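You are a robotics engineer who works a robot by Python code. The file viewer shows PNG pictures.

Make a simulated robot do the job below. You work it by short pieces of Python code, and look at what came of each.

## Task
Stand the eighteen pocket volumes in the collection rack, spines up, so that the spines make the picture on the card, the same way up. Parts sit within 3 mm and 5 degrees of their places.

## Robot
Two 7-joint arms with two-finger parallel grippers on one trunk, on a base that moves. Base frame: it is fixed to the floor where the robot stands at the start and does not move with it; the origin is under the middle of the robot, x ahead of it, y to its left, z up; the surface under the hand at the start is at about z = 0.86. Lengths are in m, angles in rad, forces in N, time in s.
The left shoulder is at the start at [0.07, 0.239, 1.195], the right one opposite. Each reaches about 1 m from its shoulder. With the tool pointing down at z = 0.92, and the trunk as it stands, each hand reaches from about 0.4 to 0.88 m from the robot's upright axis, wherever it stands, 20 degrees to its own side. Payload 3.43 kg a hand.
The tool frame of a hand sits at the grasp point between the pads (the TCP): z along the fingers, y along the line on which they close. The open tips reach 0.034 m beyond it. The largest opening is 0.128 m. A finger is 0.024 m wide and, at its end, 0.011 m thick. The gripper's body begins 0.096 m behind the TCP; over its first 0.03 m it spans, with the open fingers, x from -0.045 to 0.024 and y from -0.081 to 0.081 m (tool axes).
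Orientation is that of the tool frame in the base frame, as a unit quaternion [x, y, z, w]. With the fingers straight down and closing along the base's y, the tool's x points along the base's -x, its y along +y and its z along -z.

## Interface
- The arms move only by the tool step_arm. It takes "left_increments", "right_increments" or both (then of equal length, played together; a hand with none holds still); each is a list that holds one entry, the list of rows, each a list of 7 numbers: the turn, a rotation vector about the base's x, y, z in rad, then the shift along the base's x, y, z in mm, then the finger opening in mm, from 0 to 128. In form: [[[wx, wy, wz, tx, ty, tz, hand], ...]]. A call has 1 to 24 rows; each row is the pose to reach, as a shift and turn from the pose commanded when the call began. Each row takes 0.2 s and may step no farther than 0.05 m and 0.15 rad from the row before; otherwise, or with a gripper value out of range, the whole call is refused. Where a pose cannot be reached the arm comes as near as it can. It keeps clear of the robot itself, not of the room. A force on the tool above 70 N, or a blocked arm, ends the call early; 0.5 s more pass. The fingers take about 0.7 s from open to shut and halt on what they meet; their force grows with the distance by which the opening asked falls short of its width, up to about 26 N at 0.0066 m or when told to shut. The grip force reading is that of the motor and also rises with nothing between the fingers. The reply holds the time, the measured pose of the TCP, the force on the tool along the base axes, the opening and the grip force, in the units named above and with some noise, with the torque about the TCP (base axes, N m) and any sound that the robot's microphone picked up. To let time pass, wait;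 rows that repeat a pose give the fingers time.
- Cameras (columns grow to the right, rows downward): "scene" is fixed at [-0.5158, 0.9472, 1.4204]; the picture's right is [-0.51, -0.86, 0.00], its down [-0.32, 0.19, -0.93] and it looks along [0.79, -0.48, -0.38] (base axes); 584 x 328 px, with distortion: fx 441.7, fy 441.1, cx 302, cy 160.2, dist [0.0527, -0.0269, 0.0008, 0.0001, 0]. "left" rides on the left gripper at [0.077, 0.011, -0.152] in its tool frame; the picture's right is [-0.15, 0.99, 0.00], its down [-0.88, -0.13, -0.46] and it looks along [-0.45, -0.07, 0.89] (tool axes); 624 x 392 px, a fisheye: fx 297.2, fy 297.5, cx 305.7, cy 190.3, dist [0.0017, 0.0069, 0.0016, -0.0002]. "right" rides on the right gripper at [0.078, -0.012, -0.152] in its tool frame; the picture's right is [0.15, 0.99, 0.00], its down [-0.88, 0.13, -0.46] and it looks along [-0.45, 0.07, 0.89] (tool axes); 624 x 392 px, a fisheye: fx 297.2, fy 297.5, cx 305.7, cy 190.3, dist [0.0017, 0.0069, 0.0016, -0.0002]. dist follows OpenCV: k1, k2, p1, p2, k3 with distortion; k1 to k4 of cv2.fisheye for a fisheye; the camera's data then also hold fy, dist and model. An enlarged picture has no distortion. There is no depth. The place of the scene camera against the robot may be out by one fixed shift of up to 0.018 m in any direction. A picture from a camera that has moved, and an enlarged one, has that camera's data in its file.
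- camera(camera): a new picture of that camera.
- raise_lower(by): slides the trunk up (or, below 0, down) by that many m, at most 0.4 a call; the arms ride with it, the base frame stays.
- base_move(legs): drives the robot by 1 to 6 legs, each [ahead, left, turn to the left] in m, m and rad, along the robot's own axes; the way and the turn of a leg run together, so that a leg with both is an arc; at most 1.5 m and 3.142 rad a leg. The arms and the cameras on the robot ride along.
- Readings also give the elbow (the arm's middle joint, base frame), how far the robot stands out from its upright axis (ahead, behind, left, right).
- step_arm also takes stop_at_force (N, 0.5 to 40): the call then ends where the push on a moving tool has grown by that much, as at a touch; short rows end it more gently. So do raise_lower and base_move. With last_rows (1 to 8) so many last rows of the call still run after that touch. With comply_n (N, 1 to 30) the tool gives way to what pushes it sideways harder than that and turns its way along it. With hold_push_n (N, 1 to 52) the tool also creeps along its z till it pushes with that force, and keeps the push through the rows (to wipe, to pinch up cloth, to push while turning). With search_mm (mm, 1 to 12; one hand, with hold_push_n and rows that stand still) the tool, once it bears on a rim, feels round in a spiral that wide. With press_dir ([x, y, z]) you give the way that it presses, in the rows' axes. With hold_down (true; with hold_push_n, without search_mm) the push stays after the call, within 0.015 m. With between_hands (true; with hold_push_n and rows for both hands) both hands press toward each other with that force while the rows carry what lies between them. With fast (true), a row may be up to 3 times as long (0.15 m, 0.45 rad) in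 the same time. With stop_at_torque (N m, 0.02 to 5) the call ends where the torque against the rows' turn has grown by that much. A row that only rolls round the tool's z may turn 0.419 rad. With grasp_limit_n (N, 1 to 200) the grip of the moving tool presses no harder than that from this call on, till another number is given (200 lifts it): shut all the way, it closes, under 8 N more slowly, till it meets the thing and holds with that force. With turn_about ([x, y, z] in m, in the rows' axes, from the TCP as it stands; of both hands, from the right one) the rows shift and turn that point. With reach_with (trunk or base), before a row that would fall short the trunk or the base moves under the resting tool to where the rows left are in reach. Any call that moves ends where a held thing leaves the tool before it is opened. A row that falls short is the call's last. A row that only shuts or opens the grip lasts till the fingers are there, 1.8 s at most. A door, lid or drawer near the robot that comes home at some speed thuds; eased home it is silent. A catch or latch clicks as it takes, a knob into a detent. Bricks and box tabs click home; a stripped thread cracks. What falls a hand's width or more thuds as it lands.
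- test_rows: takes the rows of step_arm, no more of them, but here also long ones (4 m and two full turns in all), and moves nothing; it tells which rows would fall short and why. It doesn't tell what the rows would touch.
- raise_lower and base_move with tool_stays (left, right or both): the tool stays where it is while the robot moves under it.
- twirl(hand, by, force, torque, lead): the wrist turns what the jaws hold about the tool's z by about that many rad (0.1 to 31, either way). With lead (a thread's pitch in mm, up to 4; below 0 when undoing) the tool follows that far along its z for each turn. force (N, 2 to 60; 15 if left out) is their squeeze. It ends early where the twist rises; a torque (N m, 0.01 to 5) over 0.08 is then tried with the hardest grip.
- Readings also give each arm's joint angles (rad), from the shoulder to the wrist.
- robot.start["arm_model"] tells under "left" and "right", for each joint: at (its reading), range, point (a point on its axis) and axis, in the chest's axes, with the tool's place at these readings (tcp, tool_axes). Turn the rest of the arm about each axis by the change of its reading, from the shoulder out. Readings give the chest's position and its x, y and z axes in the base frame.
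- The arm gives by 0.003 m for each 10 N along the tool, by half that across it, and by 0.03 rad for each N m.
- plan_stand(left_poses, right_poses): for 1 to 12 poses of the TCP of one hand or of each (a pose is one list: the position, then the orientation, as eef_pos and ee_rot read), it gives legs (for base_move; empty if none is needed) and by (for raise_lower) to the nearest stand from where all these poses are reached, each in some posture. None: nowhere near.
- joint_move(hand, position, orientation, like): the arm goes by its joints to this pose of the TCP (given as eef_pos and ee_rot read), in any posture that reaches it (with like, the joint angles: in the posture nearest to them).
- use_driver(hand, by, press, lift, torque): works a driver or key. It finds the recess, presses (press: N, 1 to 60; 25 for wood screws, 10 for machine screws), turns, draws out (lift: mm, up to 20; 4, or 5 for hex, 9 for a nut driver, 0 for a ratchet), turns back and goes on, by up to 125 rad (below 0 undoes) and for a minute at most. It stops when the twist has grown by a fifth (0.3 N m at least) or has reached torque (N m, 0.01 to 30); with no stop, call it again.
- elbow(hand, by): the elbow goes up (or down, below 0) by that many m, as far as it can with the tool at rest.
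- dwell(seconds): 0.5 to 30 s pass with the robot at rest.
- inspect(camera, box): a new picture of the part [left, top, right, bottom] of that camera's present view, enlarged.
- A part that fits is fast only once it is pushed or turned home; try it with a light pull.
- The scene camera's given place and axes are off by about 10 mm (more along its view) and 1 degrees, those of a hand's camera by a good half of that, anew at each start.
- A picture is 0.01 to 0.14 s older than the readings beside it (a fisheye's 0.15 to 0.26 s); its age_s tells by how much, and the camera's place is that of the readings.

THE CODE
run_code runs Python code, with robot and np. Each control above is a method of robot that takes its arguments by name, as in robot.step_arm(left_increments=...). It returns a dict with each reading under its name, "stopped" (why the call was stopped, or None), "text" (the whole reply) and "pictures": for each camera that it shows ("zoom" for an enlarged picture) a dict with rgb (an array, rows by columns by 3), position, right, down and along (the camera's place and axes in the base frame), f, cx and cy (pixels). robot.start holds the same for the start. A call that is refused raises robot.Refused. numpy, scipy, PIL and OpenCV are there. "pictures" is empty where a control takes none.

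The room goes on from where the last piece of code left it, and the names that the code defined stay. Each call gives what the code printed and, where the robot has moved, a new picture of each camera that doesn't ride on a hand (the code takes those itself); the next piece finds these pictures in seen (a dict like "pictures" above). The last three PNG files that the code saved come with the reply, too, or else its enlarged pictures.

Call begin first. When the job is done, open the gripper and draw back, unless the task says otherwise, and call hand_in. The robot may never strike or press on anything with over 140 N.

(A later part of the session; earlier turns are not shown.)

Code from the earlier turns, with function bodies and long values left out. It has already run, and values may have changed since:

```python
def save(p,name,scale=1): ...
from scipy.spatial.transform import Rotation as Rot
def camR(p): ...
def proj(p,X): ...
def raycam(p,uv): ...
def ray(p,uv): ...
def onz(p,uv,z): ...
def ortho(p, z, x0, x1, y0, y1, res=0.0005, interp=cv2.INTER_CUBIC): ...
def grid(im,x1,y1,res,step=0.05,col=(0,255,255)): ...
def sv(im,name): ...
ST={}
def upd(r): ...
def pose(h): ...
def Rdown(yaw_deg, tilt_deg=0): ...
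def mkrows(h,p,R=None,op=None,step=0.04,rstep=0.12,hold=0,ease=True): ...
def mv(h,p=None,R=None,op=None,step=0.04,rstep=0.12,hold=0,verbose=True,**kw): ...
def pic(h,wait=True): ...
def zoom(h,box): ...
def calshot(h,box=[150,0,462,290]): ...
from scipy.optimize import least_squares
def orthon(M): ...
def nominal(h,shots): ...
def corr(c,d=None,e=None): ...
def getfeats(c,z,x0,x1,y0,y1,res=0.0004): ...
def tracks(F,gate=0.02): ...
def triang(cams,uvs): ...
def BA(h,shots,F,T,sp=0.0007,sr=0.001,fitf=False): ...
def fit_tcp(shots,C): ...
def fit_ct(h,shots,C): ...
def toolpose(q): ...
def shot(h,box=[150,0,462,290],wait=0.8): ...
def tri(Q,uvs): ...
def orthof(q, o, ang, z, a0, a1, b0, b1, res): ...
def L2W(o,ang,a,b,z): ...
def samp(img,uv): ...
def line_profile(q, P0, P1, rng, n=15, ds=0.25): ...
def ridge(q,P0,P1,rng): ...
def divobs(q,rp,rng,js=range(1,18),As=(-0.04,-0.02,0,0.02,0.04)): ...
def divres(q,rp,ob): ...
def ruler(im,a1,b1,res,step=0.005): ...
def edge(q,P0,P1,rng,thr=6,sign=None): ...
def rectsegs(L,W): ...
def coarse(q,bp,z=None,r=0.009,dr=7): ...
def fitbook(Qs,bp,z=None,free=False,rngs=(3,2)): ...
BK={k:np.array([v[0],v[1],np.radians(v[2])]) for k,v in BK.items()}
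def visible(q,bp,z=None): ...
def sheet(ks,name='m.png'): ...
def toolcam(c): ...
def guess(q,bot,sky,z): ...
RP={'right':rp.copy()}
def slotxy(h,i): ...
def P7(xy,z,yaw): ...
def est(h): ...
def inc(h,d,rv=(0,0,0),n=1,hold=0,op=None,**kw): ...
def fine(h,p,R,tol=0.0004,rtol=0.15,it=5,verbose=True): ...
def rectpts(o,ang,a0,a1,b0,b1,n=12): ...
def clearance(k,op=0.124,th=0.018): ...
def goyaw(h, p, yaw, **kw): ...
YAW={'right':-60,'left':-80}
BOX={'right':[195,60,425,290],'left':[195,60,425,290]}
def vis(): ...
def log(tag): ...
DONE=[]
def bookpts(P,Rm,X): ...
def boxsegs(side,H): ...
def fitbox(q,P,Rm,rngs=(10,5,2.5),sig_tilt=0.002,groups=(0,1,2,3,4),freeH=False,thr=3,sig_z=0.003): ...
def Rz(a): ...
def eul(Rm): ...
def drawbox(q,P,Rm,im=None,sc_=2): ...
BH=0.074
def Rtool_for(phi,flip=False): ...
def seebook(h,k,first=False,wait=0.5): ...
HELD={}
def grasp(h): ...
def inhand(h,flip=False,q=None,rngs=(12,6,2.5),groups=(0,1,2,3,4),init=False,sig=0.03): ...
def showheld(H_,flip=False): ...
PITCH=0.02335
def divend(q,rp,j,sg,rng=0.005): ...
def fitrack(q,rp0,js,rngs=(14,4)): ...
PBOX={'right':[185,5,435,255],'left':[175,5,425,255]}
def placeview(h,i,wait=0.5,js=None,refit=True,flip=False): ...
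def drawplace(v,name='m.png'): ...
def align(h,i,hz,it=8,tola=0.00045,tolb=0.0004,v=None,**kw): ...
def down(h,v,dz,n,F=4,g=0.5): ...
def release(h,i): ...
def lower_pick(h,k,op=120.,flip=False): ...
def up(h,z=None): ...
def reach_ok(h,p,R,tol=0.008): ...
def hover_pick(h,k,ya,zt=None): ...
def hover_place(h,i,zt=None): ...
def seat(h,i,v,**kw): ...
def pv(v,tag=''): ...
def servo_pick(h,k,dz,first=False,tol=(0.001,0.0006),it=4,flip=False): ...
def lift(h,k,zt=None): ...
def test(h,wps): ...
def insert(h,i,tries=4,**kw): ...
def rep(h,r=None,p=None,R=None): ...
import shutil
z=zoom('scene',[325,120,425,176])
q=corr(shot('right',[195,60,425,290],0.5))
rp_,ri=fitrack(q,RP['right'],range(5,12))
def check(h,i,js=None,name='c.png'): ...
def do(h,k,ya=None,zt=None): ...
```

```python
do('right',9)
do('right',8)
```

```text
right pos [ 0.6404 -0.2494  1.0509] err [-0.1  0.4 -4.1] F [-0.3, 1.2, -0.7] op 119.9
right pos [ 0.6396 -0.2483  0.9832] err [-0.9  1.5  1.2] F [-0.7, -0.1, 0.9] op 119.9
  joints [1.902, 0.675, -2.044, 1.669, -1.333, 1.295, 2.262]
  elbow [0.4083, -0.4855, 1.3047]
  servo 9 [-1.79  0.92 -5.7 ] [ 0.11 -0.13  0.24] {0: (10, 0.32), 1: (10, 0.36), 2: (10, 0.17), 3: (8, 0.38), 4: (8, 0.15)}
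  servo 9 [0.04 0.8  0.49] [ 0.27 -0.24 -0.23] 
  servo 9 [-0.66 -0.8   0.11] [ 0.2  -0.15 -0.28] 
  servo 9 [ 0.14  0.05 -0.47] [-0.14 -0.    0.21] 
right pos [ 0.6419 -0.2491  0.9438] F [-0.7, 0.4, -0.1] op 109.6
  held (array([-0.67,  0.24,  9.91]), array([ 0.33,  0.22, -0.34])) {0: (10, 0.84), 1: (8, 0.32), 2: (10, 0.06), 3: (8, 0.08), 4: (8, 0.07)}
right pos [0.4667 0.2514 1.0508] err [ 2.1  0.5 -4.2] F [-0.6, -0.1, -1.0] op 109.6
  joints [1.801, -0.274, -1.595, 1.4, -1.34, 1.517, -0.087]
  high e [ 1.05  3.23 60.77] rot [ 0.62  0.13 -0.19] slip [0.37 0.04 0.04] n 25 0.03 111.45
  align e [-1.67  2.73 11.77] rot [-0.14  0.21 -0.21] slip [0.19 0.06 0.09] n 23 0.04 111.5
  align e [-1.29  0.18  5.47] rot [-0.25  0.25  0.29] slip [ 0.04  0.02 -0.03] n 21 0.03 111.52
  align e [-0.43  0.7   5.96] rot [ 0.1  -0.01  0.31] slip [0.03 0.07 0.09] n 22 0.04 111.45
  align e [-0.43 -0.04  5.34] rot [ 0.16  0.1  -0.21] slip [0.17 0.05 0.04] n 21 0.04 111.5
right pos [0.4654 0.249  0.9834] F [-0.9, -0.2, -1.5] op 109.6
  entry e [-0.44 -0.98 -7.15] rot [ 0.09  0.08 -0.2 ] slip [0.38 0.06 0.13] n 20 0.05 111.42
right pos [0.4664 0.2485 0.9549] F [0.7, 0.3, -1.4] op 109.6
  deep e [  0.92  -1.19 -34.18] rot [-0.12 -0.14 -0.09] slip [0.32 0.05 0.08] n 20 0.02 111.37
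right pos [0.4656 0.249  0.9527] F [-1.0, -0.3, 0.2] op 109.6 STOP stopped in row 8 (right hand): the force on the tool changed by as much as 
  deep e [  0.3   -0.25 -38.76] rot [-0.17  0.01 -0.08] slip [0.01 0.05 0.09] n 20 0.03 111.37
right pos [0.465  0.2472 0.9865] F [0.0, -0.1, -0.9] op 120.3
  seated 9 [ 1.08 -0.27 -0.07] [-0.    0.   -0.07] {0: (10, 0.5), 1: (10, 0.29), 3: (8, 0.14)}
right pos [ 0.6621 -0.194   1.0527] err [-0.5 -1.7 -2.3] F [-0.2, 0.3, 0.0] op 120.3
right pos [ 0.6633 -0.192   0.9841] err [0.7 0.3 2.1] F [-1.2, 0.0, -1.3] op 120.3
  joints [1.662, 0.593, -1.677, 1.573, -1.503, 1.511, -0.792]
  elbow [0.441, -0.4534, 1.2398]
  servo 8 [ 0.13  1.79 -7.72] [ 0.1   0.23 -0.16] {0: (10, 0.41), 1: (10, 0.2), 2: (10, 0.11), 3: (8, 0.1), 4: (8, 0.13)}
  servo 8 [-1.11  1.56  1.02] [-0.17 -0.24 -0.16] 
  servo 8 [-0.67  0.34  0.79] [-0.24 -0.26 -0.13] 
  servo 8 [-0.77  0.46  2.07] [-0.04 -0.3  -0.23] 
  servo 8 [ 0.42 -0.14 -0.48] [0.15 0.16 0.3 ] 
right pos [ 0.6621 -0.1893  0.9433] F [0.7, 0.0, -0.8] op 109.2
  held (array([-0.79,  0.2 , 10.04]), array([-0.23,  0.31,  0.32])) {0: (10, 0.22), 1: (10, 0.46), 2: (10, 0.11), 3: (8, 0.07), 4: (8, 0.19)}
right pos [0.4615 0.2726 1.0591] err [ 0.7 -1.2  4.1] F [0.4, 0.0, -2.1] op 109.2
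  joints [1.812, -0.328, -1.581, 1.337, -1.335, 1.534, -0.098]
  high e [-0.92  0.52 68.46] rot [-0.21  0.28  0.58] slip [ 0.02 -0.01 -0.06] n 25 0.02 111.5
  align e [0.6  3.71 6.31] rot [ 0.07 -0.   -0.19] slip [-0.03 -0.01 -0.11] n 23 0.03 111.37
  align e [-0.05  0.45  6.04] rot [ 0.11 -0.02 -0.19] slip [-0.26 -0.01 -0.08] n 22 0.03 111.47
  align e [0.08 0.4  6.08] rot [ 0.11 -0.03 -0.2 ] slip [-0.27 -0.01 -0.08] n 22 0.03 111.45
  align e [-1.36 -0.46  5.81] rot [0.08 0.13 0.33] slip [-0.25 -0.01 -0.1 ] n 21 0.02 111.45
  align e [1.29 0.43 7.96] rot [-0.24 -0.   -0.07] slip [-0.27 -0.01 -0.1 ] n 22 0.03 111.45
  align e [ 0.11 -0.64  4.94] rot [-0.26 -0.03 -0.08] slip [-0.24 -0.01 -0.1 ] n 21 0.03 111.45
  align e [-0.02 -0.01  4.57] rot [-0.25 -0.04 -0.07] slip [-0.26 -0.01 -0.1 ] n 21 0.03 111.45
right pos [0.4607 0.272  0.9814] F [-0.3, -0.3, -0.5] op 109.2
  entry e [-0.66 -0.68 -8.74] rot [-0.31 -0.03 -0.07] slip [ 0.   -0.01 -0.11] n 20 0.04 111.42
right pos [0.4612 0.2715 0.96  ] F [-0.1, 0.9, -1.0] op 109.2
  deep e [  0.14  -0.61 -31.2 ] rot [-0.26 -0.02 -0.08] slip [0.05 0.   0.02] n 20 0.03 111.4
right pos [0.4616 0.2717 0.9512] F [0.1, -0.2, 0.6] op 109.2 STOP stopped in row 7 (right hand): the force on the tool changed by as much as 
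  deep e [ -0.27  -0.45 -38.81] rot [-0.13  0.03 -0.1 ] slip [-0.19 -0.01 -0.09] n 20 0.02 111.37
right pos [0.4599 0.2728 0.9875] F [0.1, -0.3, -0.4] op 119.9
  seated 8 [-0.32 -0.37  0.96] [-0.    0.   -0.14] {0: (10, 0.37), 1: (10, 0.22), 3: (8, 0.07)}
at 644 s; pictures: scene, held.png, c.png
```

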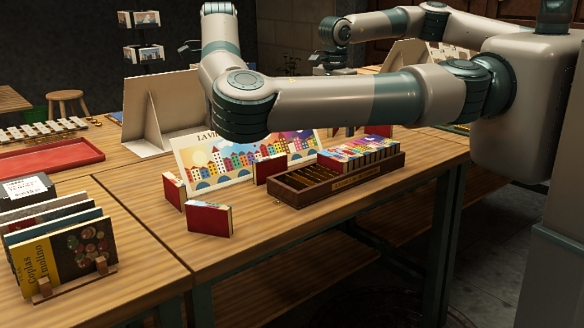

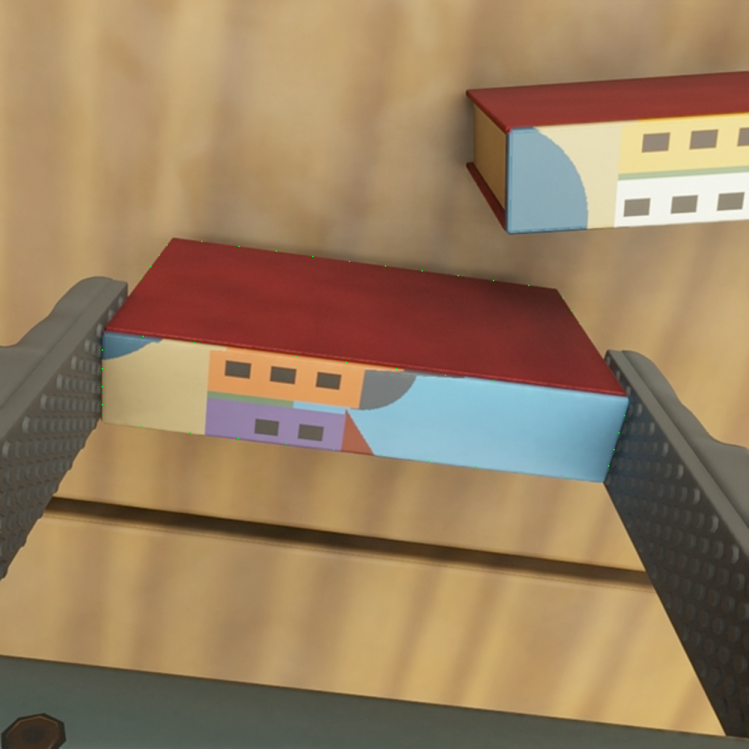

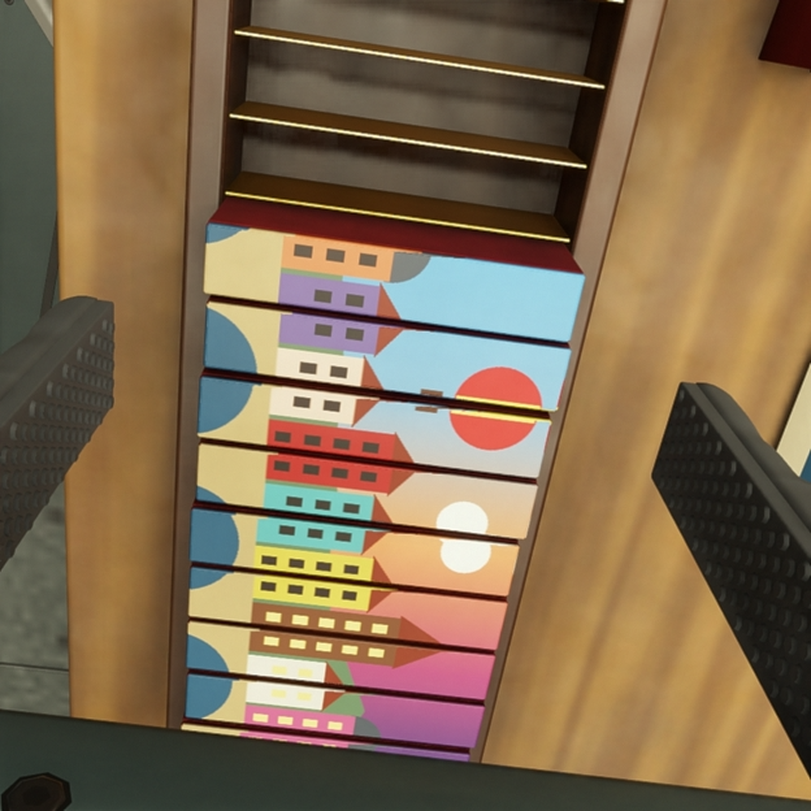

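```python
goyaw('right',[0.52,-0.10,1.10],-100)
r=upd(robot.base_move(legs=[[0.075,0.06,0],[0,0,0.175]],stop_at_force=10));print(r['text'])
for h in('left','right'):
    xa=pose(h)[1].as_matrix()[:,1];y_=np.degrees(np.arctan2(xa[1],xa[0]))-90
    YAW[h]+= (y_-YAW[h]+180)%360-180
print(YAW)
for h,ks in(('right',(7,5,4)),('left',(6,3,2,1))):
  for k in ks:
    ya=np.degrees(BK[k][2])-90;print(k,round(ya),end=' pick: ')
    test(h,[(np.r_[BK[k][:2],1.15 if k==3 else 1.055],ya),(np.r_[BK[k][:2],0.944],ya)])
    print('     place: ',end='')
    test(h,[(np.r_[slotxy(h,k),1.055],-80),(np.r_[slotxy(h,k),0.948],-80)])
```

```text
right pos [ 0.5189 -0.0997  1.1002] err [-1.1  0.3  0.2] F [0.3, -0.9, -0.2] op 119.9
time: 650.6
left_eef_pos: [0.4123, 0.7149, 1.0993]
left_ee_rot: [0.573, 0.82, 0.0, 0.0]
left_ft_force: [0.4, 0.2, -0.7]
left_ft_torque: [0.0, -0.02, 0.02]
left_opening: 0.1198
left_grip_force: 0.1
left_joint angles: [1.733, 1.487, -1.386, 1.826, 1.674, -1.897, -1.037]
left_elbow: [0.0888, 0.7391, 1.2271]
right_eef_pos: [0.6, 0.0523, 1.0995]
right_ee_rot: [0.706, 0.709, 0.001, 0.001]
right_ft_force: [0.4, -0.2, -0.3]
right_ft_torque: [-0.02, 0.0, -0.02]
right_opening: 0.1199
right_grip_force: 0.1
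right_joint angles: [1.861, 0.538, -1.578, 1.974, -1.293, 1.6, 0.04]
right_elbow: [0.5767, -0.2893, 1.3204]
trunk travel left (down, up): [-0.688, 0.252]
robot x, y, heading: [0.0764, 0.058, 0.175]
stands out: [0.597, 0.299, 0.733, 0.494]
chest position: [0.0743, 0.0631, 1.2075]
chest axes: [[0.9846, 0.1745, -0.0033], [-0.1745, 0.9846, -0.0018], [0.0029, 0.0023, 1.0]]
{'right': np.float64(-89.75704957683999), 'left': np.float64(-69.89019752314374)}
7 -145 pick: every row is in reach
     place: every row is in reach
5 -137 pick: every row is in reach
     place: every row is in reach
4 -68 pick: every row is in reach
     place: every row is in reach
6 -49 pick: every row is in reach
     place: every row is in reach
3 -172 pick: every row is in reach
     place: every row is in reach
2 -174 pick: every row is in reach
     place: every row is in reach
1 -83 pick: every row is in reach
     place: every row is in reach
at 651 s; pictures: scene
```

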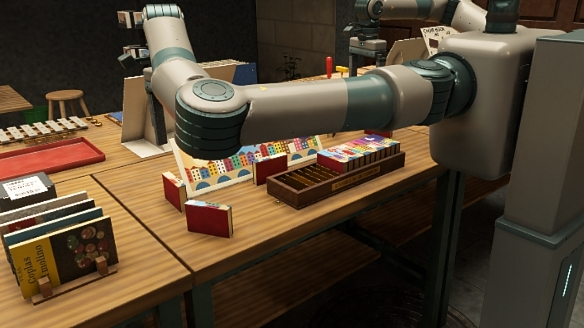

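```python
goyaw('right',np.r_[slotxy('right',7),1.06],-80)
q=corr(shot('right',PBOX['right'],0.6));rp_,ri=fitrack(q,RP['right'],range(1,8));print((rp_-RP['right'])*1000,ri)
S0=L2W(rp_,rp_[2],0,(9.5-8)*PITCH,rp_[4]+0.034)
drawplace(dict(q=q,P=S0,Rm=Rz(rp_[2]),rp=rp_))
```

```text
right pos [0.4546 0.2892 1.0602] err [-2.3 -3.6  0.2] F [-0.3, -0.2, 0.9] op 119.9
[ 0.4448  0.6273 -1.5174  0.      1.4942] {'n': 34, 'res': 0.04, 'len': np.float64(111.6), 'ne': (7, 6), 'z': np.float64(0.9076), 'ang': np.float64(10.23)}
at 653 s; pictures: scene, m.png
```

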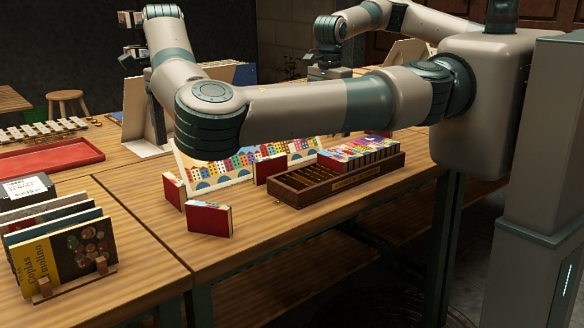

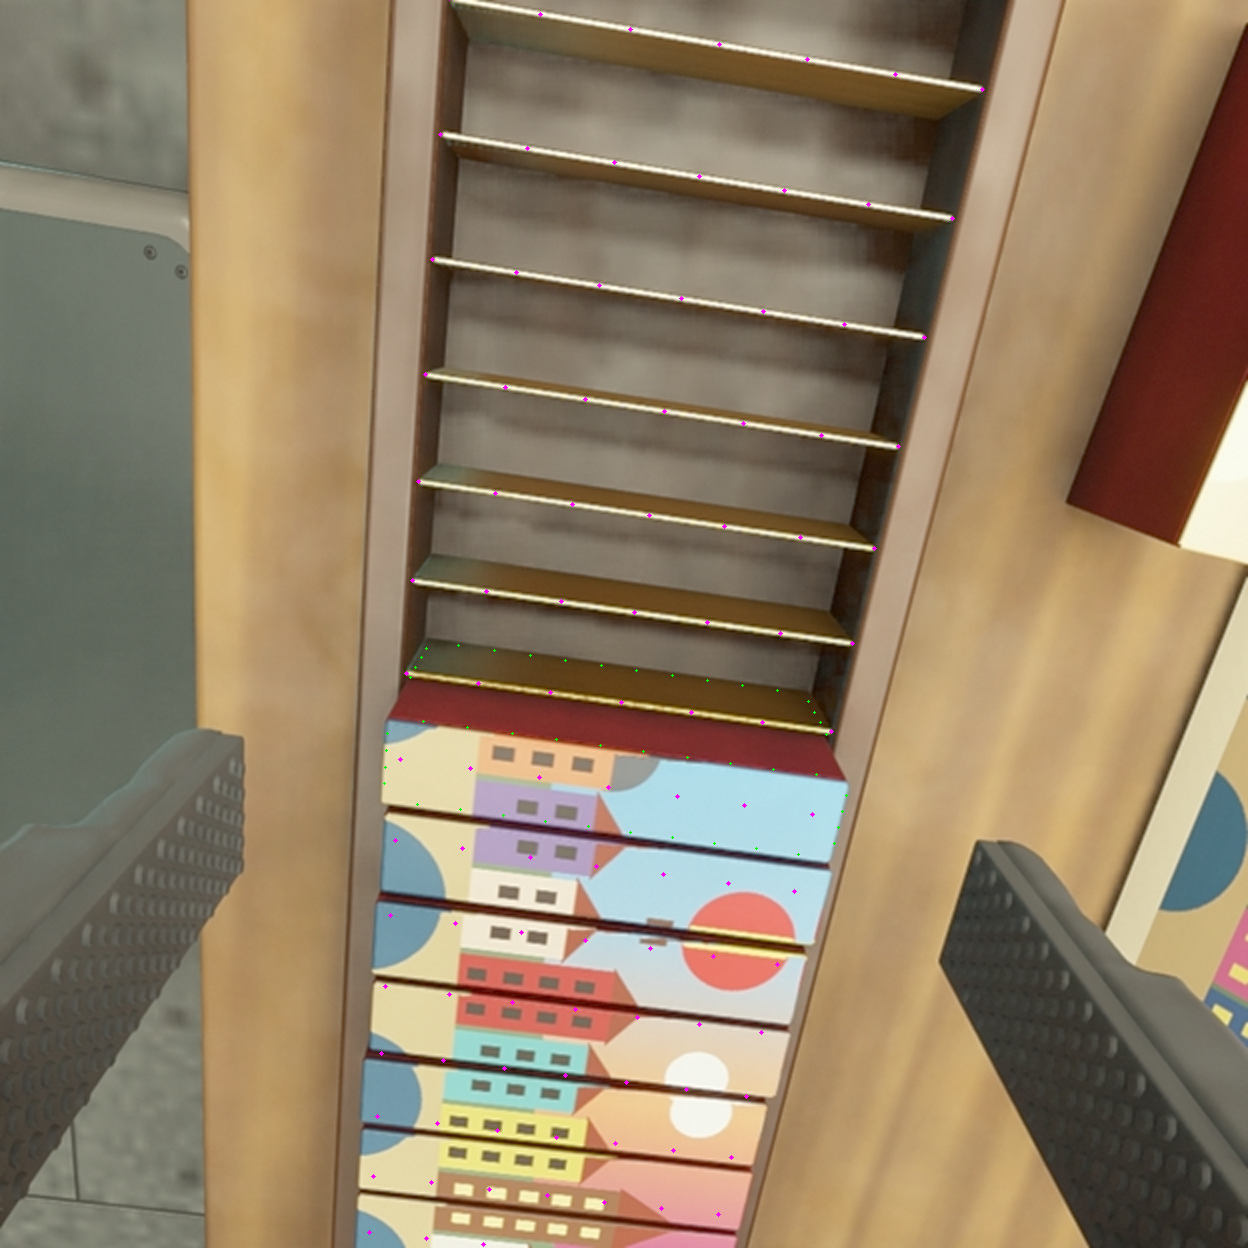

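```python
do('right',7,zt=1.14)
goyaw('right',[0.58,-0.12,1.12],-110)
```

```text
right pos [ 0.852  -0.1193  1.1443] err [ 1.4 -0.9  4.3] F [-0.5, 1.2, 0.2] op 119.9
right pos [ 0.8531 -0.1184  0.9826] err [ 2.5 -0.   0.6] F [0.2, 0.3, -0.3] op 119.9
  joints [1.672, 0.637, -1.731, 1.222, -1.464, 1.501, 0.14]
  elbow [0.581, -0.3267, 1.2371]
  servo 7 [-3.4   0.79 -4.19] [-0.08  0.14 -0.07] {0: (10, 0.41), 1: (10, 0.13), 2: (10, 0.04), 3: (8, 0.18), 4: (8, 0.31)}
  servo 7 [1.23 1.07 1.31] [ 0.1   0.2  -0.08] 
  servo 7 [ 1.46 -0.24  1.2 ] [ 0.05  0.22 -0.08] 
  servo 7 [ 1.06 -0.09  0.84] [0.16 0.15 0.42] 
  servo 7 [ 1.24 -1.24  1.22] [0.12 0.08 0.35] 
  servo 7 [ 0.08 -0.14 -0.1 ] [ 0.06 -0.2  -0.1 ] 
right pos [ 0.8513 -0.1149  0.9425] F [-0.4, -0.4, 0.5] op 109.8
  held (array([-0.79,  0.17,  9.59]), array([ 0.21,  0.03, -0.11])) {0: (10, 0.33), 1: (10, 0.79), 2: (10, 0.07), 3: (8, 0.07), 4: (8, 0.12)}
right pos [0.4559 0.2934 1.1418] err [-0.3 -3.4  1.8] F [-0.5, -0.9, -1.8] op 109.8
right pos [0.4553 0.2985 1.0541] err [-0.9  1.7 -0.9] F [-0.3, -0.1, -1.5] op 109.8
  joints [1.819, -0.094, -1.578, 1.782, -1.342, 1.489, 0.29]
  high e [-1.96  4.11 64.01] rot [ 0.28 -0.15 -0.02] slip [-0.1   0.07  0.05] n 25 0.03 111.5
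  align e [1.29 1.21 8.84] rot [-0.15  0.33 -0.01] slip [-0.31  0.09  0.09] n 22 0.04 111.45
  align e [-0.7  -0.15  5.71] rot [ 0.27 -0.02 -0.03] slip [-0.16  0.08  0.04] n 21 0.03 111.5
  align e [0.46 0.94 5.46] rot [ 0.19 -0.04 -0.02] slip [-0.04  0.1   0.11] n 22 0.05 111.47
  align e [ 1.03 -0.19  6.22] rot [ 0.14  0.01 -0.02] slip [-0.24  0.08  0.05] n 21 0.03 111.42
  align e [-0.5  -0.92  5.67] rot [-0.17  0.43 -0.04] slip [-0.28  0.11  0.13] n 21 0.04 111.43
  align e [ 0.64 -0.57  5.49] rot [-0.25 -0.22 -0.03] slip [-0.29  0.1   0.11] n 21 0.04 111.42
  align e [-0.28 -1.    6.56] rot [-0.25 -0.2  -0.02] slip [-0.02  0.08  0.07] n 21 0.03 111.47
  align e [-0.81  0.24  6.33] rot [-0.01  0.18 -0.04] slip [-0.28  0.1   0.1 ] n 21 0.03 111.42
  align e [ 1.13 -0.19  5.1 ] rot [ 0.37  0.   -0.02] slip [-0.29  0.09  0.06] n 21 0.03 111.55
  not aligned
right pos [0.4574 0.2957 0.9821] F [0.5, -1.8, -2.4] op 109.8 STOP stopped in row 9 (right hand): the force on the tool changed by as much as 
  entry e [-0.16 -0.03 -7.03] rot [-0.07 -0.08 -0.12] slip [-0.07  0.09  0.11] n 20 0.03 111.47
right pos [0.4568 0.2956 0.9823] F [1.2, -0.7, -2.0] op 109.8 STOP stopped in row 3 (right hand): the force on the tool changed by as much as 
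  deep e [-0.23  0.07 -7.93] rot [-0.27 -0.21 -0.11] slip [-0.02  0.08  0.08] n 20 0.06 111.45
right pos [0.4575 0.2944 0.9543] F [-0.2, -1.0, -0.6] op 109.8
  deep e [ -0.53   0.21 -34.89] rot [ 0.21  0.06 -0.13] slip [-0.31  0.07  0.06] n 20 0.02 111.42
right pos [0.4578 0.295  0.9515] F [-0.6, -1.3, 1.2] op 109.8 STOP stopped in row 9 (right hand): the force on the tool changed by as much as 
  deep e [  0.43   0.27 -38.99] rot [ 0.32  0.1  -0.13] slip [-0.31  0.08  0.08] n 20 0.03 111.37
right pos [0.4561 0.2956 0.9864] F [-0.4, -0.5, 0.5] op 120.5
  seated 7 [ 0.99 -0.03  0.55] [-0.    0.   -0.01] {0: (10, 0.39), 1: (10, 0.22), 3: (8, 0.18)}
right pos [ 0.5802 -0.1212  1.1218] err [ 0.2 -1.2  1.8] F [-0.5, -0.4, -0.7] op 120.5
at 713 s; pictures: scene, held.png, c.png
```

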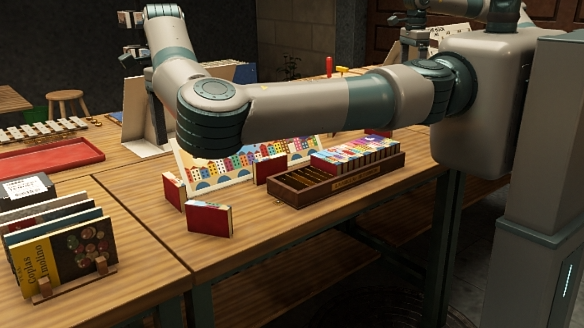

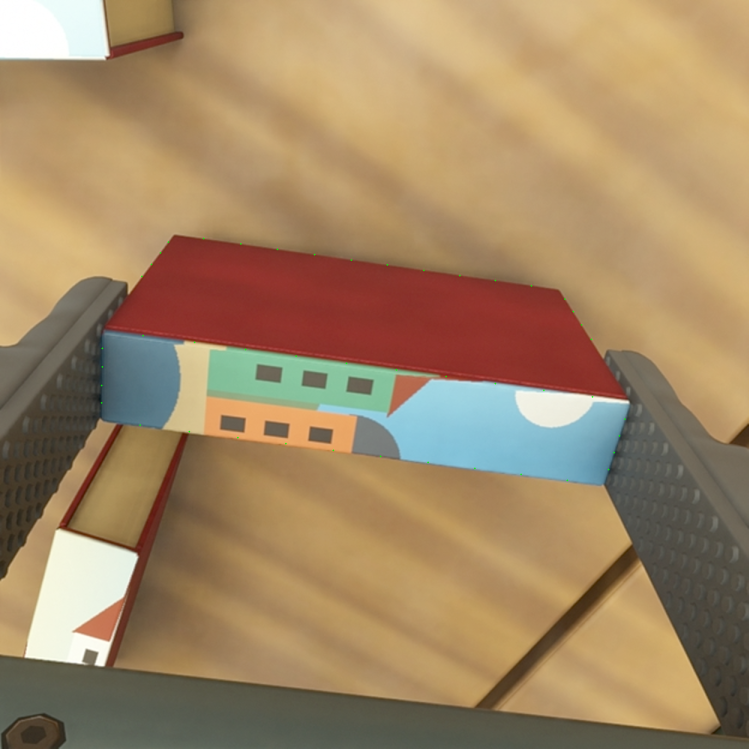

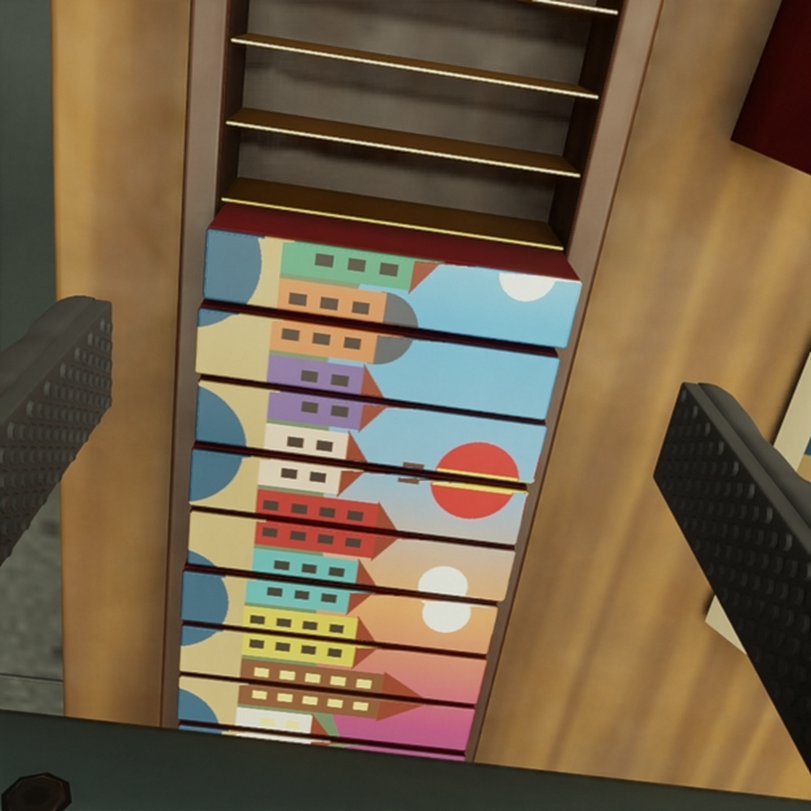

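```python
assert 7 in DONE and pose('right')[0][1]<-0.05
do('left',6)
goyaw('left',[0.42,0.68,1.10],-80)
```

```text
left pos [0.3736 0.6739 1.0566] err [-1.3  0.6  1.6] F [-0.3, -0.8, 0.3] op 119.8
left pos [0.3742 0.6722 0.9808] err [-0.7 -1.1 -1.2] F [-0.3, -0.1, 0.7] op 119.8
  joints [1.529, 1.611, -1.499, 2.073, 1.583, -1.597, -0.565]
  elbow [0.04, 0.7351, 1.2086]
  servo 6 [ 1.95  1.06 -4.4 ] [-0.07 -0.08  0.16] {0: (10, 0.66), 1: (10, 0.39), 2: (10, 0.08), 3: (8, 0.26), 4: (8, 0.26)}
  servo 6 [-0.37 -0.02  0.46] [ 0.   -0.02  0.16] 
  servo 6 [-0.53  0.22  0.88] [-0.   -0.07  0.2 ] 
left pos [0.3775 0.6739 0.9419] F [0.6, 0.5, 0.7] op 109.5
  held (array([-1.12, -0.11,  9.58]), array([-0.04,  0.02, -0.34])) {0: (10, 1.16), 1: (10, 0.34), 2: (10, 0.11), 3: (8, 0.17), 4: (8, 0.21)}
left pos [0.4579 0.3189 1.0551] err [ 4.9 -1.   0.1] F [-0.1, -0.1, -1.8] op 109.5
  joints [1.621, 0.796, -1.421, 2.374, 1.721, -1.676, 0.014]
  high e [ 4.33  0.8  64.3 ] rot [ 0.04 -0.25 -0.59] slip [ 0.07  0.03 -0.19] n 20 0.02 111.6
  align e [-1.    5.    9.64] rot [-0.   -0.17 -0.12] slip [ 0.12  0.04 -0.09] n 20 0.03 111.5
  align e [-0.96  0.59  6.15] rot [-0.18  0.23  0.27] slip [ 0.12  0.02 -0.05] n 20 0.04 111.55
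  align e [-1.25 -1.04  5.77] rot [-0.11  0.23  0.27] slip [-0.08  0.01 -0.17] n 20 0.03 111.52
  align e [-0.53  0.27  6.03] rot [ 0.19 -0.13 -0.24] slip [ 0.15  0.03 -0.06] n 20 0.03 111.55
  align e [-0.92 -0.01  4.82] rot [ 0.22 -0.07 -0.25] slip [ 0.12  0.03 -0.07] n 20 0.03 111.5
  align e [ 0.48 -0.59  5.72] rot [-0.06 -0.39  0.26] slip [-0.14  0.01 -0.17] n 20 0.04 111.5
  align e [ 0.06 -0.89  6.64] rot [-0.48  0.07  0.26] slip [-0.08  0.   -0.17] n 20 0.04 111.52
  align e [-0.17 -0.07  5.8 ] rot [ 0.16  0.   -0.12] slip [ 0.14  0.03 -0.07] n 20 0.02 111.47
left pos [0.4536 0.3186 0.9821] F [0.1, -1.2, -1.5] op 109.5
  entry e [-0.93  0.09 -8.18] rot [ 0.06  0.08 -0.08] slip [ 0.11  0.03 -0.08] n 20 0.04 111.47
left pos [0.4536 0.3184 0.9555] F [0.6, -0.7, -0.6] op 109.5
  deep e [  0.43   0.11 -33.34] rot [ 0.13  0.14 -0.07] slip [ 0.18  0.02 -0.1 ] n 19 0.04 111.4
left pos [0.4535 0.3172 0.9504] F [-0.4, 0.2, -0.3] op 109.5 STOP stopped in row 7 (left hand): the force on the tool changed by as much as w
  deep e [ -0.7   -0.73 -38.75] rot [ 0.2   0.09 -0.1 ] slip [-0.02  0.01 -0.17] n 18 0.02 111.37
left pos [0.4549 0.3164 0.9877] F [0.3, 0.3, -0.6] op 120.5
  seated 6 [-0.06 -0.64  1.37] [-0.   -0.   -0.07] {0: (10, 0.47), 1: (10, 0.16), 3: (8, 0.1)}
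left pos [0.4172 0.684  1.1022] err [-2.8  4.   2.2] F [0.7, -0.1, 0.6] op 120.5
at 761 s; pictures: scene, held.png, c.png
```

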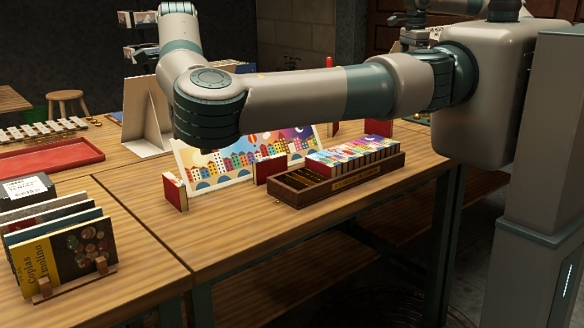

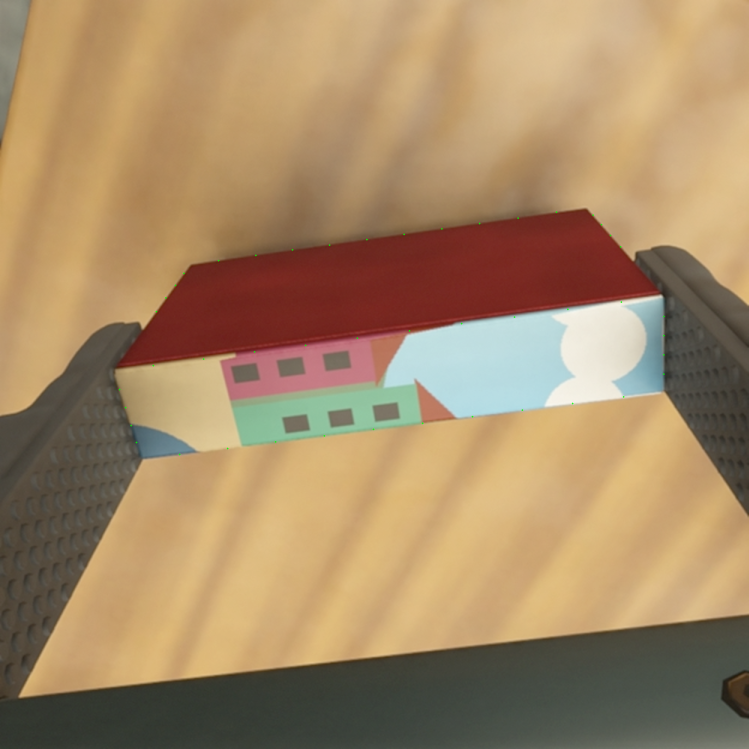

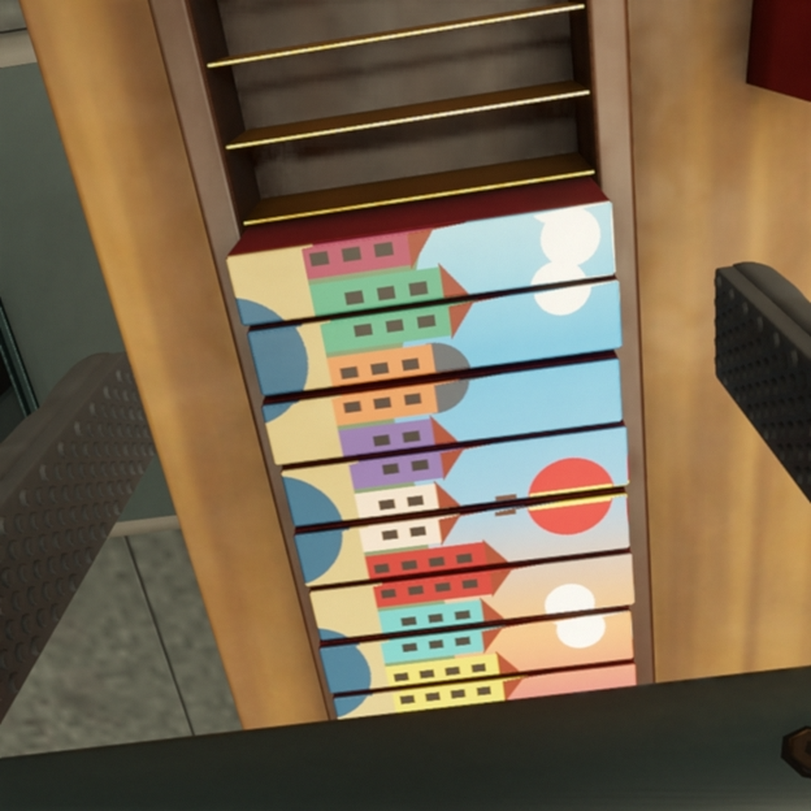

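```python
DAPP=0.11146
def fitrack(q,rp0,js,rngs=(14,4)):
    rp=rp0.copy();rp[3]=PITCH
    for n_,rng in enumerate(rngs):
        ob=divobs(q,rp,rng,js)
        if len(ob)<4: raise RuntimeError('few dividers %d'%len(ob))
        r0=rp.copy();u=np.array([np.cos(rp[2]),np.sin(rp[2])]);v=np.array([-u[1],u[0]])
        E=[]
        if n_>0:
            for j in {o[0] for o in ob}:
                for sg in(1,-1):
                    e=divend(q,rp,j,sg)
                    if e is not None: E.append((sg,e))
            if len({e[0] for e in E})<2: raise RuntimeError('no divider ends')
        def mk(x): return np.r_[r0[:2]+v*x[0]+u*x[3],r0[2]+x[1],PITCH,r0[4]+x[2]]
        def ends(p): return np.array([((onz(q,e,p[4])[0][:2]-p[:2])@np.array([np.cos(p[2]),np.sin(p[2])])-sg*DAPP/2)*1500 for sg,e in E])
        s=least_squares(lambda x:np.r_[divres(q,mk(x),ob),ends(mk(x)),0.05*(r0[4]+x[2]-rp0[4])/0.003,x[3]*1.],np.zeros(4),x_scale=1e-3,loss='soft_l1',f_scale=0.3);rp=mk(s.x)
    return rp,dict(n=len(ob),res=round(float(np.median(abs(s.fun))),2),len=round(float(np.abs(ends(rp)).max()/1.5),2),z=round(rp[4],4),ang=round(np.degrees(rp[2]),2))
VIEWS=[]
def placeview(h,i,wait=0.5,js=None,refit=True,flip=False):
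    q=corr(shot(h,PBOX[h],wait))
    js=range(max(1,i-6),i) if js is None else js
    rp,ri=fitrack(q,RP[h],js) if i>1 else fitend(q,RP[h])
    RP[h]=0.5*RP[h]+0.5*rp
    T_,R_=toolpose(q);Rt=R_.as_matrix();t,Rb=HELD[h];P,Rm=T_+Rt@t,Rt@Rb
    _,P2,R2,info,H2=inhand(h,q=q,rngs=(3,2),groups=(0,1,3),sig=0.0005)
    slip=np.round((H2[0]-t)*1000,2)
    Rr=Rz(rp[2]);S0=L2W(rp,rp[2],0,(9.5-i)*PITCH,rp[4])
    e=Rr.T@(P+Rm@[0,0,-BH]-S0);er=Rot.from_matrix(Rr.T@Rm).as_rotvec()
    v=dict(q=q,rp=rp,ri=ri,P=P,Rm=Rm,e=e,er=er,Rr=Rr,T=T_,slip=slip,i=i,h=h);VIEWS.append(v);return v
for js in (range(1,8),[6,7],[7],[6]):
    a,b=fitrack(q,RP['right'],js);print(js,np.round((L2W(a,a[2],0,2.5*PITCH,a[4])-L2W(rp_,rp_[2],0,2.5*PITCH,rp_[4]))*1000,2),b)
do('right',5,zt=1.14)
```

```text
range(1, 8) [-0.    0.    0.06] {'n': 34, 'res': 0.04, 'len': 0.16, 'z': np.float64(0.9077), 'ang': np.float64(10.21)}
[6, 7] [-0.07  0.03  0.21] {'n': 10, 'res': 0.03, 'len': 0.18, 'z': np.float64(0.9078), 'ang': np.float64(10.22)}
[7] [-0.22  0.18  0.74] {'n': 5, 'res': 0.0, 'len': 0.0, 'z': np.float64(0.9083), 'ang': np.float64(10.24)}
[6] [ 0.02 -0.03 -0.08] {'n': 5, 'res': 0.0, 'len': 0.0, 'z': np.float64(0.9075), 'ang': np.float64(10.23)}
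right pos [0.8365 0.0103 1.1374] err [-0.5 -0.1 -2.6] F [0.0, 0.4, 0.9] op 120.5
right pos [0.839  0.0119 0.9844] err [2.  1.5 2.4] F [-0.2, -0.4, 0.1] op 120.5
  joints [1.602, 0.429, -1.663, 1.185, -1.52, 1.499, 0.176]
  elbow [0.6078, -0.2386, 1.243]
  servo 5 [-1.68 -0.58 -6.74] [-0.02  0.39 -0.01] {0: (10, 0.95), 1: (10, 0.26), 2: (10, 0.08), 3: (8, 0.32), 4: (8, 0.41)}
  servo 5 [-0.09  1.3  -0.02] [-0.05  0.4   0.01] 
  servo 5 [-0.61  0.81 -0.21] [-0.27 -0.1  -0.01] 
  servo 5 [-0.48  1.49 -1.51] [-0.26  0.04 -0.05] 
  servo 5 [-0.44 -0.28  0.32] [-0.15 -0.11 -0.07] 
right pos [0.8376 0.0127 0.9434] F [-0.5, 0.2, 0.4] op 109.6
  held (array([-1.18,  0.15,  9.6 ]), array([-0.12, -0.09, -0.06])) {0: (10, 0.46), 1: (10, 0.73), 2: (10, 0.11), 3: (8, 0.07), 4: (8, 0.21)}
right pos [0.4471 0.3417 1.1373] err [-1.  -0.4 -2.7] F [-0.4, -0.1, -1.7] op 109.6
right pos [0.4518 0.3426 1.0584] err [3.7 0.5 3.4] F [-0.1, -0.2, -1.9] op 109.6
  joints [1.747, -0.197, -1.564, 1.655, -1.407, 1.529, 0.276]
  high e [ 1.66  0.91 67.26] rot [-0.15 -0.18 -0.25] slip [ 0.06  0.04 -0.03] n 20 0.04 0.07
  align e [-1.03  5.02 11.09] rot [0.19 0.33 0.11] slip [ 0.03  0.03 -0.05] n 15 0.02 0.06
  align e [-0.9   0.03  5.46] rot [-0.35  0.02  0.1 ] slip [-0.32  0.03 -0.06] n 20 0.03 0.08
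  align e [-0.45 -1.07  5.08] rot [-0.3  -0.06  0.1 ] slip [-0.28  0.03 -0.03] n 20 0.03 0.06
  align e [-0.77 -0.11  5.07] rot [0.37 0.05 0.1 ] slip [-0.29  0.03 -0.05] n 20 0.03 0.05
  align e [ 0.49 -0.43  5.71] rot [0.36 0.02 0.1 ] slip [-0.28  0.03 -0.04] n 20 0.03 0.08
  align e [ 1.23 -0.42  6.39] rot [-0.08 -0.34  0.11] slip [-0.25  0.03 -0.05] n 20 0.04 0.09
  align e [ 0.29 -0.23  6.91] rot [ 0.   -0.13  0.09] slip [-0.24  0.03 -0.05] n 20 0.03 0.09
right pos [0.4488 0.3404 0.9813] F [-0.7, 0.9, 0.0] op 109.6
  entry e [-0.5  -1.11 -7.95] rot [-0.12  0.08 -0.03] slip [ 0.03  0.03 -0.05] n 20 0.04 0.1
right pos [0.4498 0.3411 0.9573] F [-0.2, -0.6, -1.6] op 109.6
  deep e [  0.04  -0.79 -33.36] rot [-0.26  0.13 -0.  ] slip [-0.06  0.05 -0.  ] n 20 0.01 0.05
right pos [0.4492 0.3426 0.9519] F [-0.4, -0.3, 0.5] op 109.6 STOP stopped in row 7 (right hand): the force on the tool changed by as much as 
  deep e [ -0.6   -0.2  -38.65] rot [-0.31  0.06 -0.04] slip [-0.29  0.03 -0.02] n 20 0.02 0.1
right pos [0.449  0.3429 0.988 ] F [-0.6, 0.7, 1.1] op 120.5
  seated 5 [-0.31 -0.14  0.68] [-0.    0.   -0.03] {0: (10, 0.86), 1: (10, 0.16), 3: (8, 0.19)}
at 809 s; pictures: scene, held.png, c.png
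```

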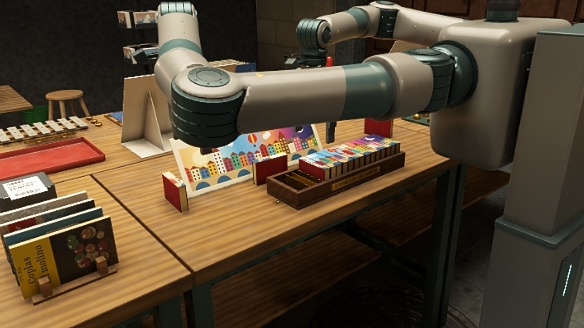

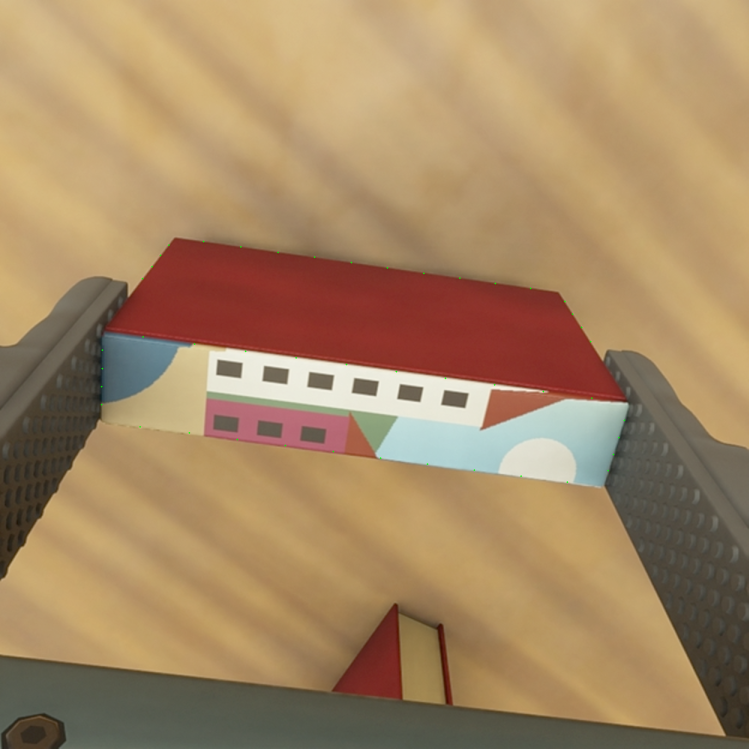

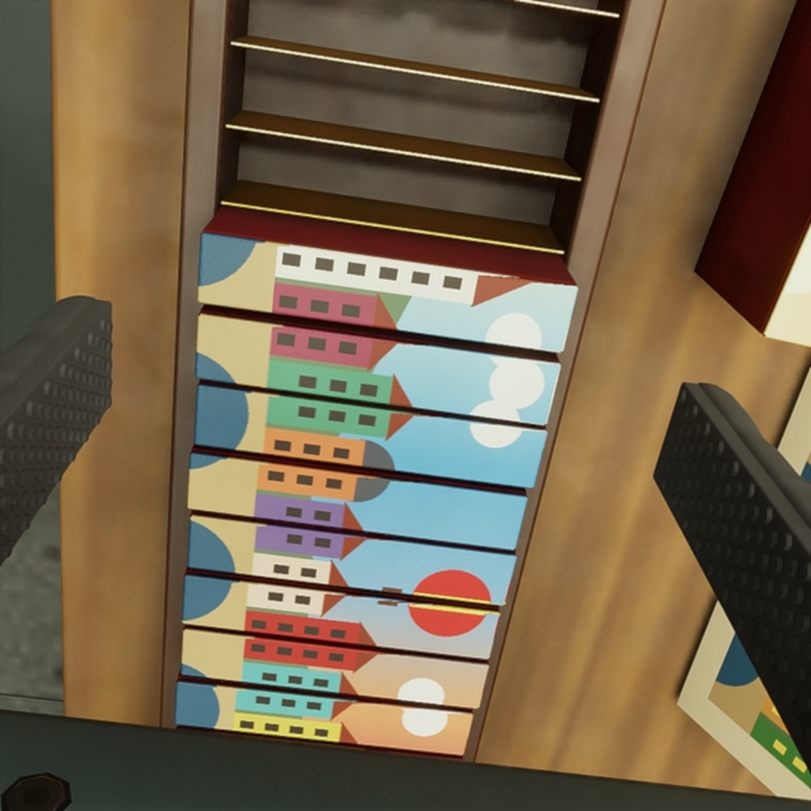

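```python
do('right',4,zt=1.12)
goyaw('right',[0.58,-0.15,1.12],-100)
ya=np.degrees(BK[3][2])-90
test('left',[([0.45,0.6,1.15],-80),([0.6,0.45,1.15],-125),(np.r_[BK[3][:2],1.15],ya),(np.r_[BK[3][:2],0.944],ya)])
```

```text
right pos [ 0.7218 -0.1244  1.1154] err [-3.5 -4.4 -4.6] F [0.0, -0.2, -0.3] op 120.5
right pos [ 0.7288 -0.1163  0.9878] err [3.5 3.7 5.8] F [0.4, 0.2, -0.2] op 120.5
  joints [1.548, 0.838, -1.541, 1.756, -1.585, 1.587, -0.871]
  elbow [0.5412, -0.4024, 1.2237]
  servo 4 [-3.48  0.29 -9.96] [ 0.01 -0.02 -0.01] {0: (10, 0.64), 1: (10, 0.4), 2: (10, 0.04), 3: (8, 0.09), 4: (8, 0.45)}
  servo 4 [ 1.92 -0.46  0.35] [-0.02 -0.09 -0.  ] 
  servo 4 [-0.34 -0.23  0.85] [ 0.08 -0.01 -0.  ] 
  servo 4 [ 0.11  0.34 -0.16] [ 0.07  0.02 -0.08] 
right pos [ 0.725  -0.1185  0.9432] F [-0.4, 0.2, 0.2] op 109.6
  held (array([ 0.11, -0.07,  9.49]), array([-0.4 ,  0.03,  0.06])) {0: (10, 0.26), 1: (10, 0.86), 2: (10, 0.14), 3: (8, 0.05), 4: (8, 0.72)}
right pos [0.4418 0.3623 1.119 ] err [-1.9 -3.2 -1. ] F [0.3, 0.2, -0.7] op 109.6
right pos [0.4446 0.3666 1.057 ] err [0.9 1.1 2. ] F [-1.1, -0.2, -1.9] op 109.6
  joints [1.745, -0.255, -1.555, 1.578, -1.408, 1.543, 0.255]
  high e [-0.14  2.33 67.03] rot [-0.58 -0.13  0.14] slip [-0.44  0.43  1.02] n 15 0.01 0.04
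  align e [-0.51  4.21  8.9 ] rot [ 0.26  0.19 -0.18] slip [-0.43  0.42  0.98] n 10 0.01 0.01
  align e [-0.68 -0.31  5.59] rot [ 0.24  0.35 -0.21] slip [-0.45  0.48  1.15] n 15 0.03 0.08
  align e [ 0.27 -0.44  6.24] rot [-0.08 -0.07 -0.2 ] slip [-0.4   0.42  1.  ] n 15 0.03 0.09
right pos [0.445  0.3637 0.9831] F [-0.4, 0.0, -1.4] op 109.6
  entry e [-0.23 -0.04 -7.53] rot [-0.37 -0.04 -0.15] slip [-0.43  0.44  1.05] n 15 0.02 0.07
right pos [0.4458 0.3642 0.959 ] F [-0.7, -1.1, -0.3] op 109.6
  deep e [  1.11   0.17 -32.01] rot [-0.06 -0.11 -0.01] slip [-0.43  0.43  1.06] n 15 0.01 0.09
right pos [0.4454 0.3629 0.9524] F [-0.2, 0.8, -0.6] op 109.6 STOP stopped in row 7 (right hand): the force on the tool changed by as much as 
  deep e [ -0.14  -0.13 -38.17] rot [-0.06 -0.2  -0.11] slip [-0.55  0.41  1.  ] n 15 0.02 0.08
right pos [0.4468 0.3641 0.9873] F [-0.3, -0.3, 0.0] op 120.5
  seated 4 [ 0.45 -0.13  0.34] [-0.    0.   -0.17] {0: (10, 0.43), 1: (10, 0.58), 3: (8, 0.11)}
right pos [ 0.5823 -0.148   1.1177] err [ 2.3  2.  -2.3] F [-0.3, 0.1, 0.5] op 120.5
every row is in reach
at 854 s; pictures: scene, held.png, c.png
```

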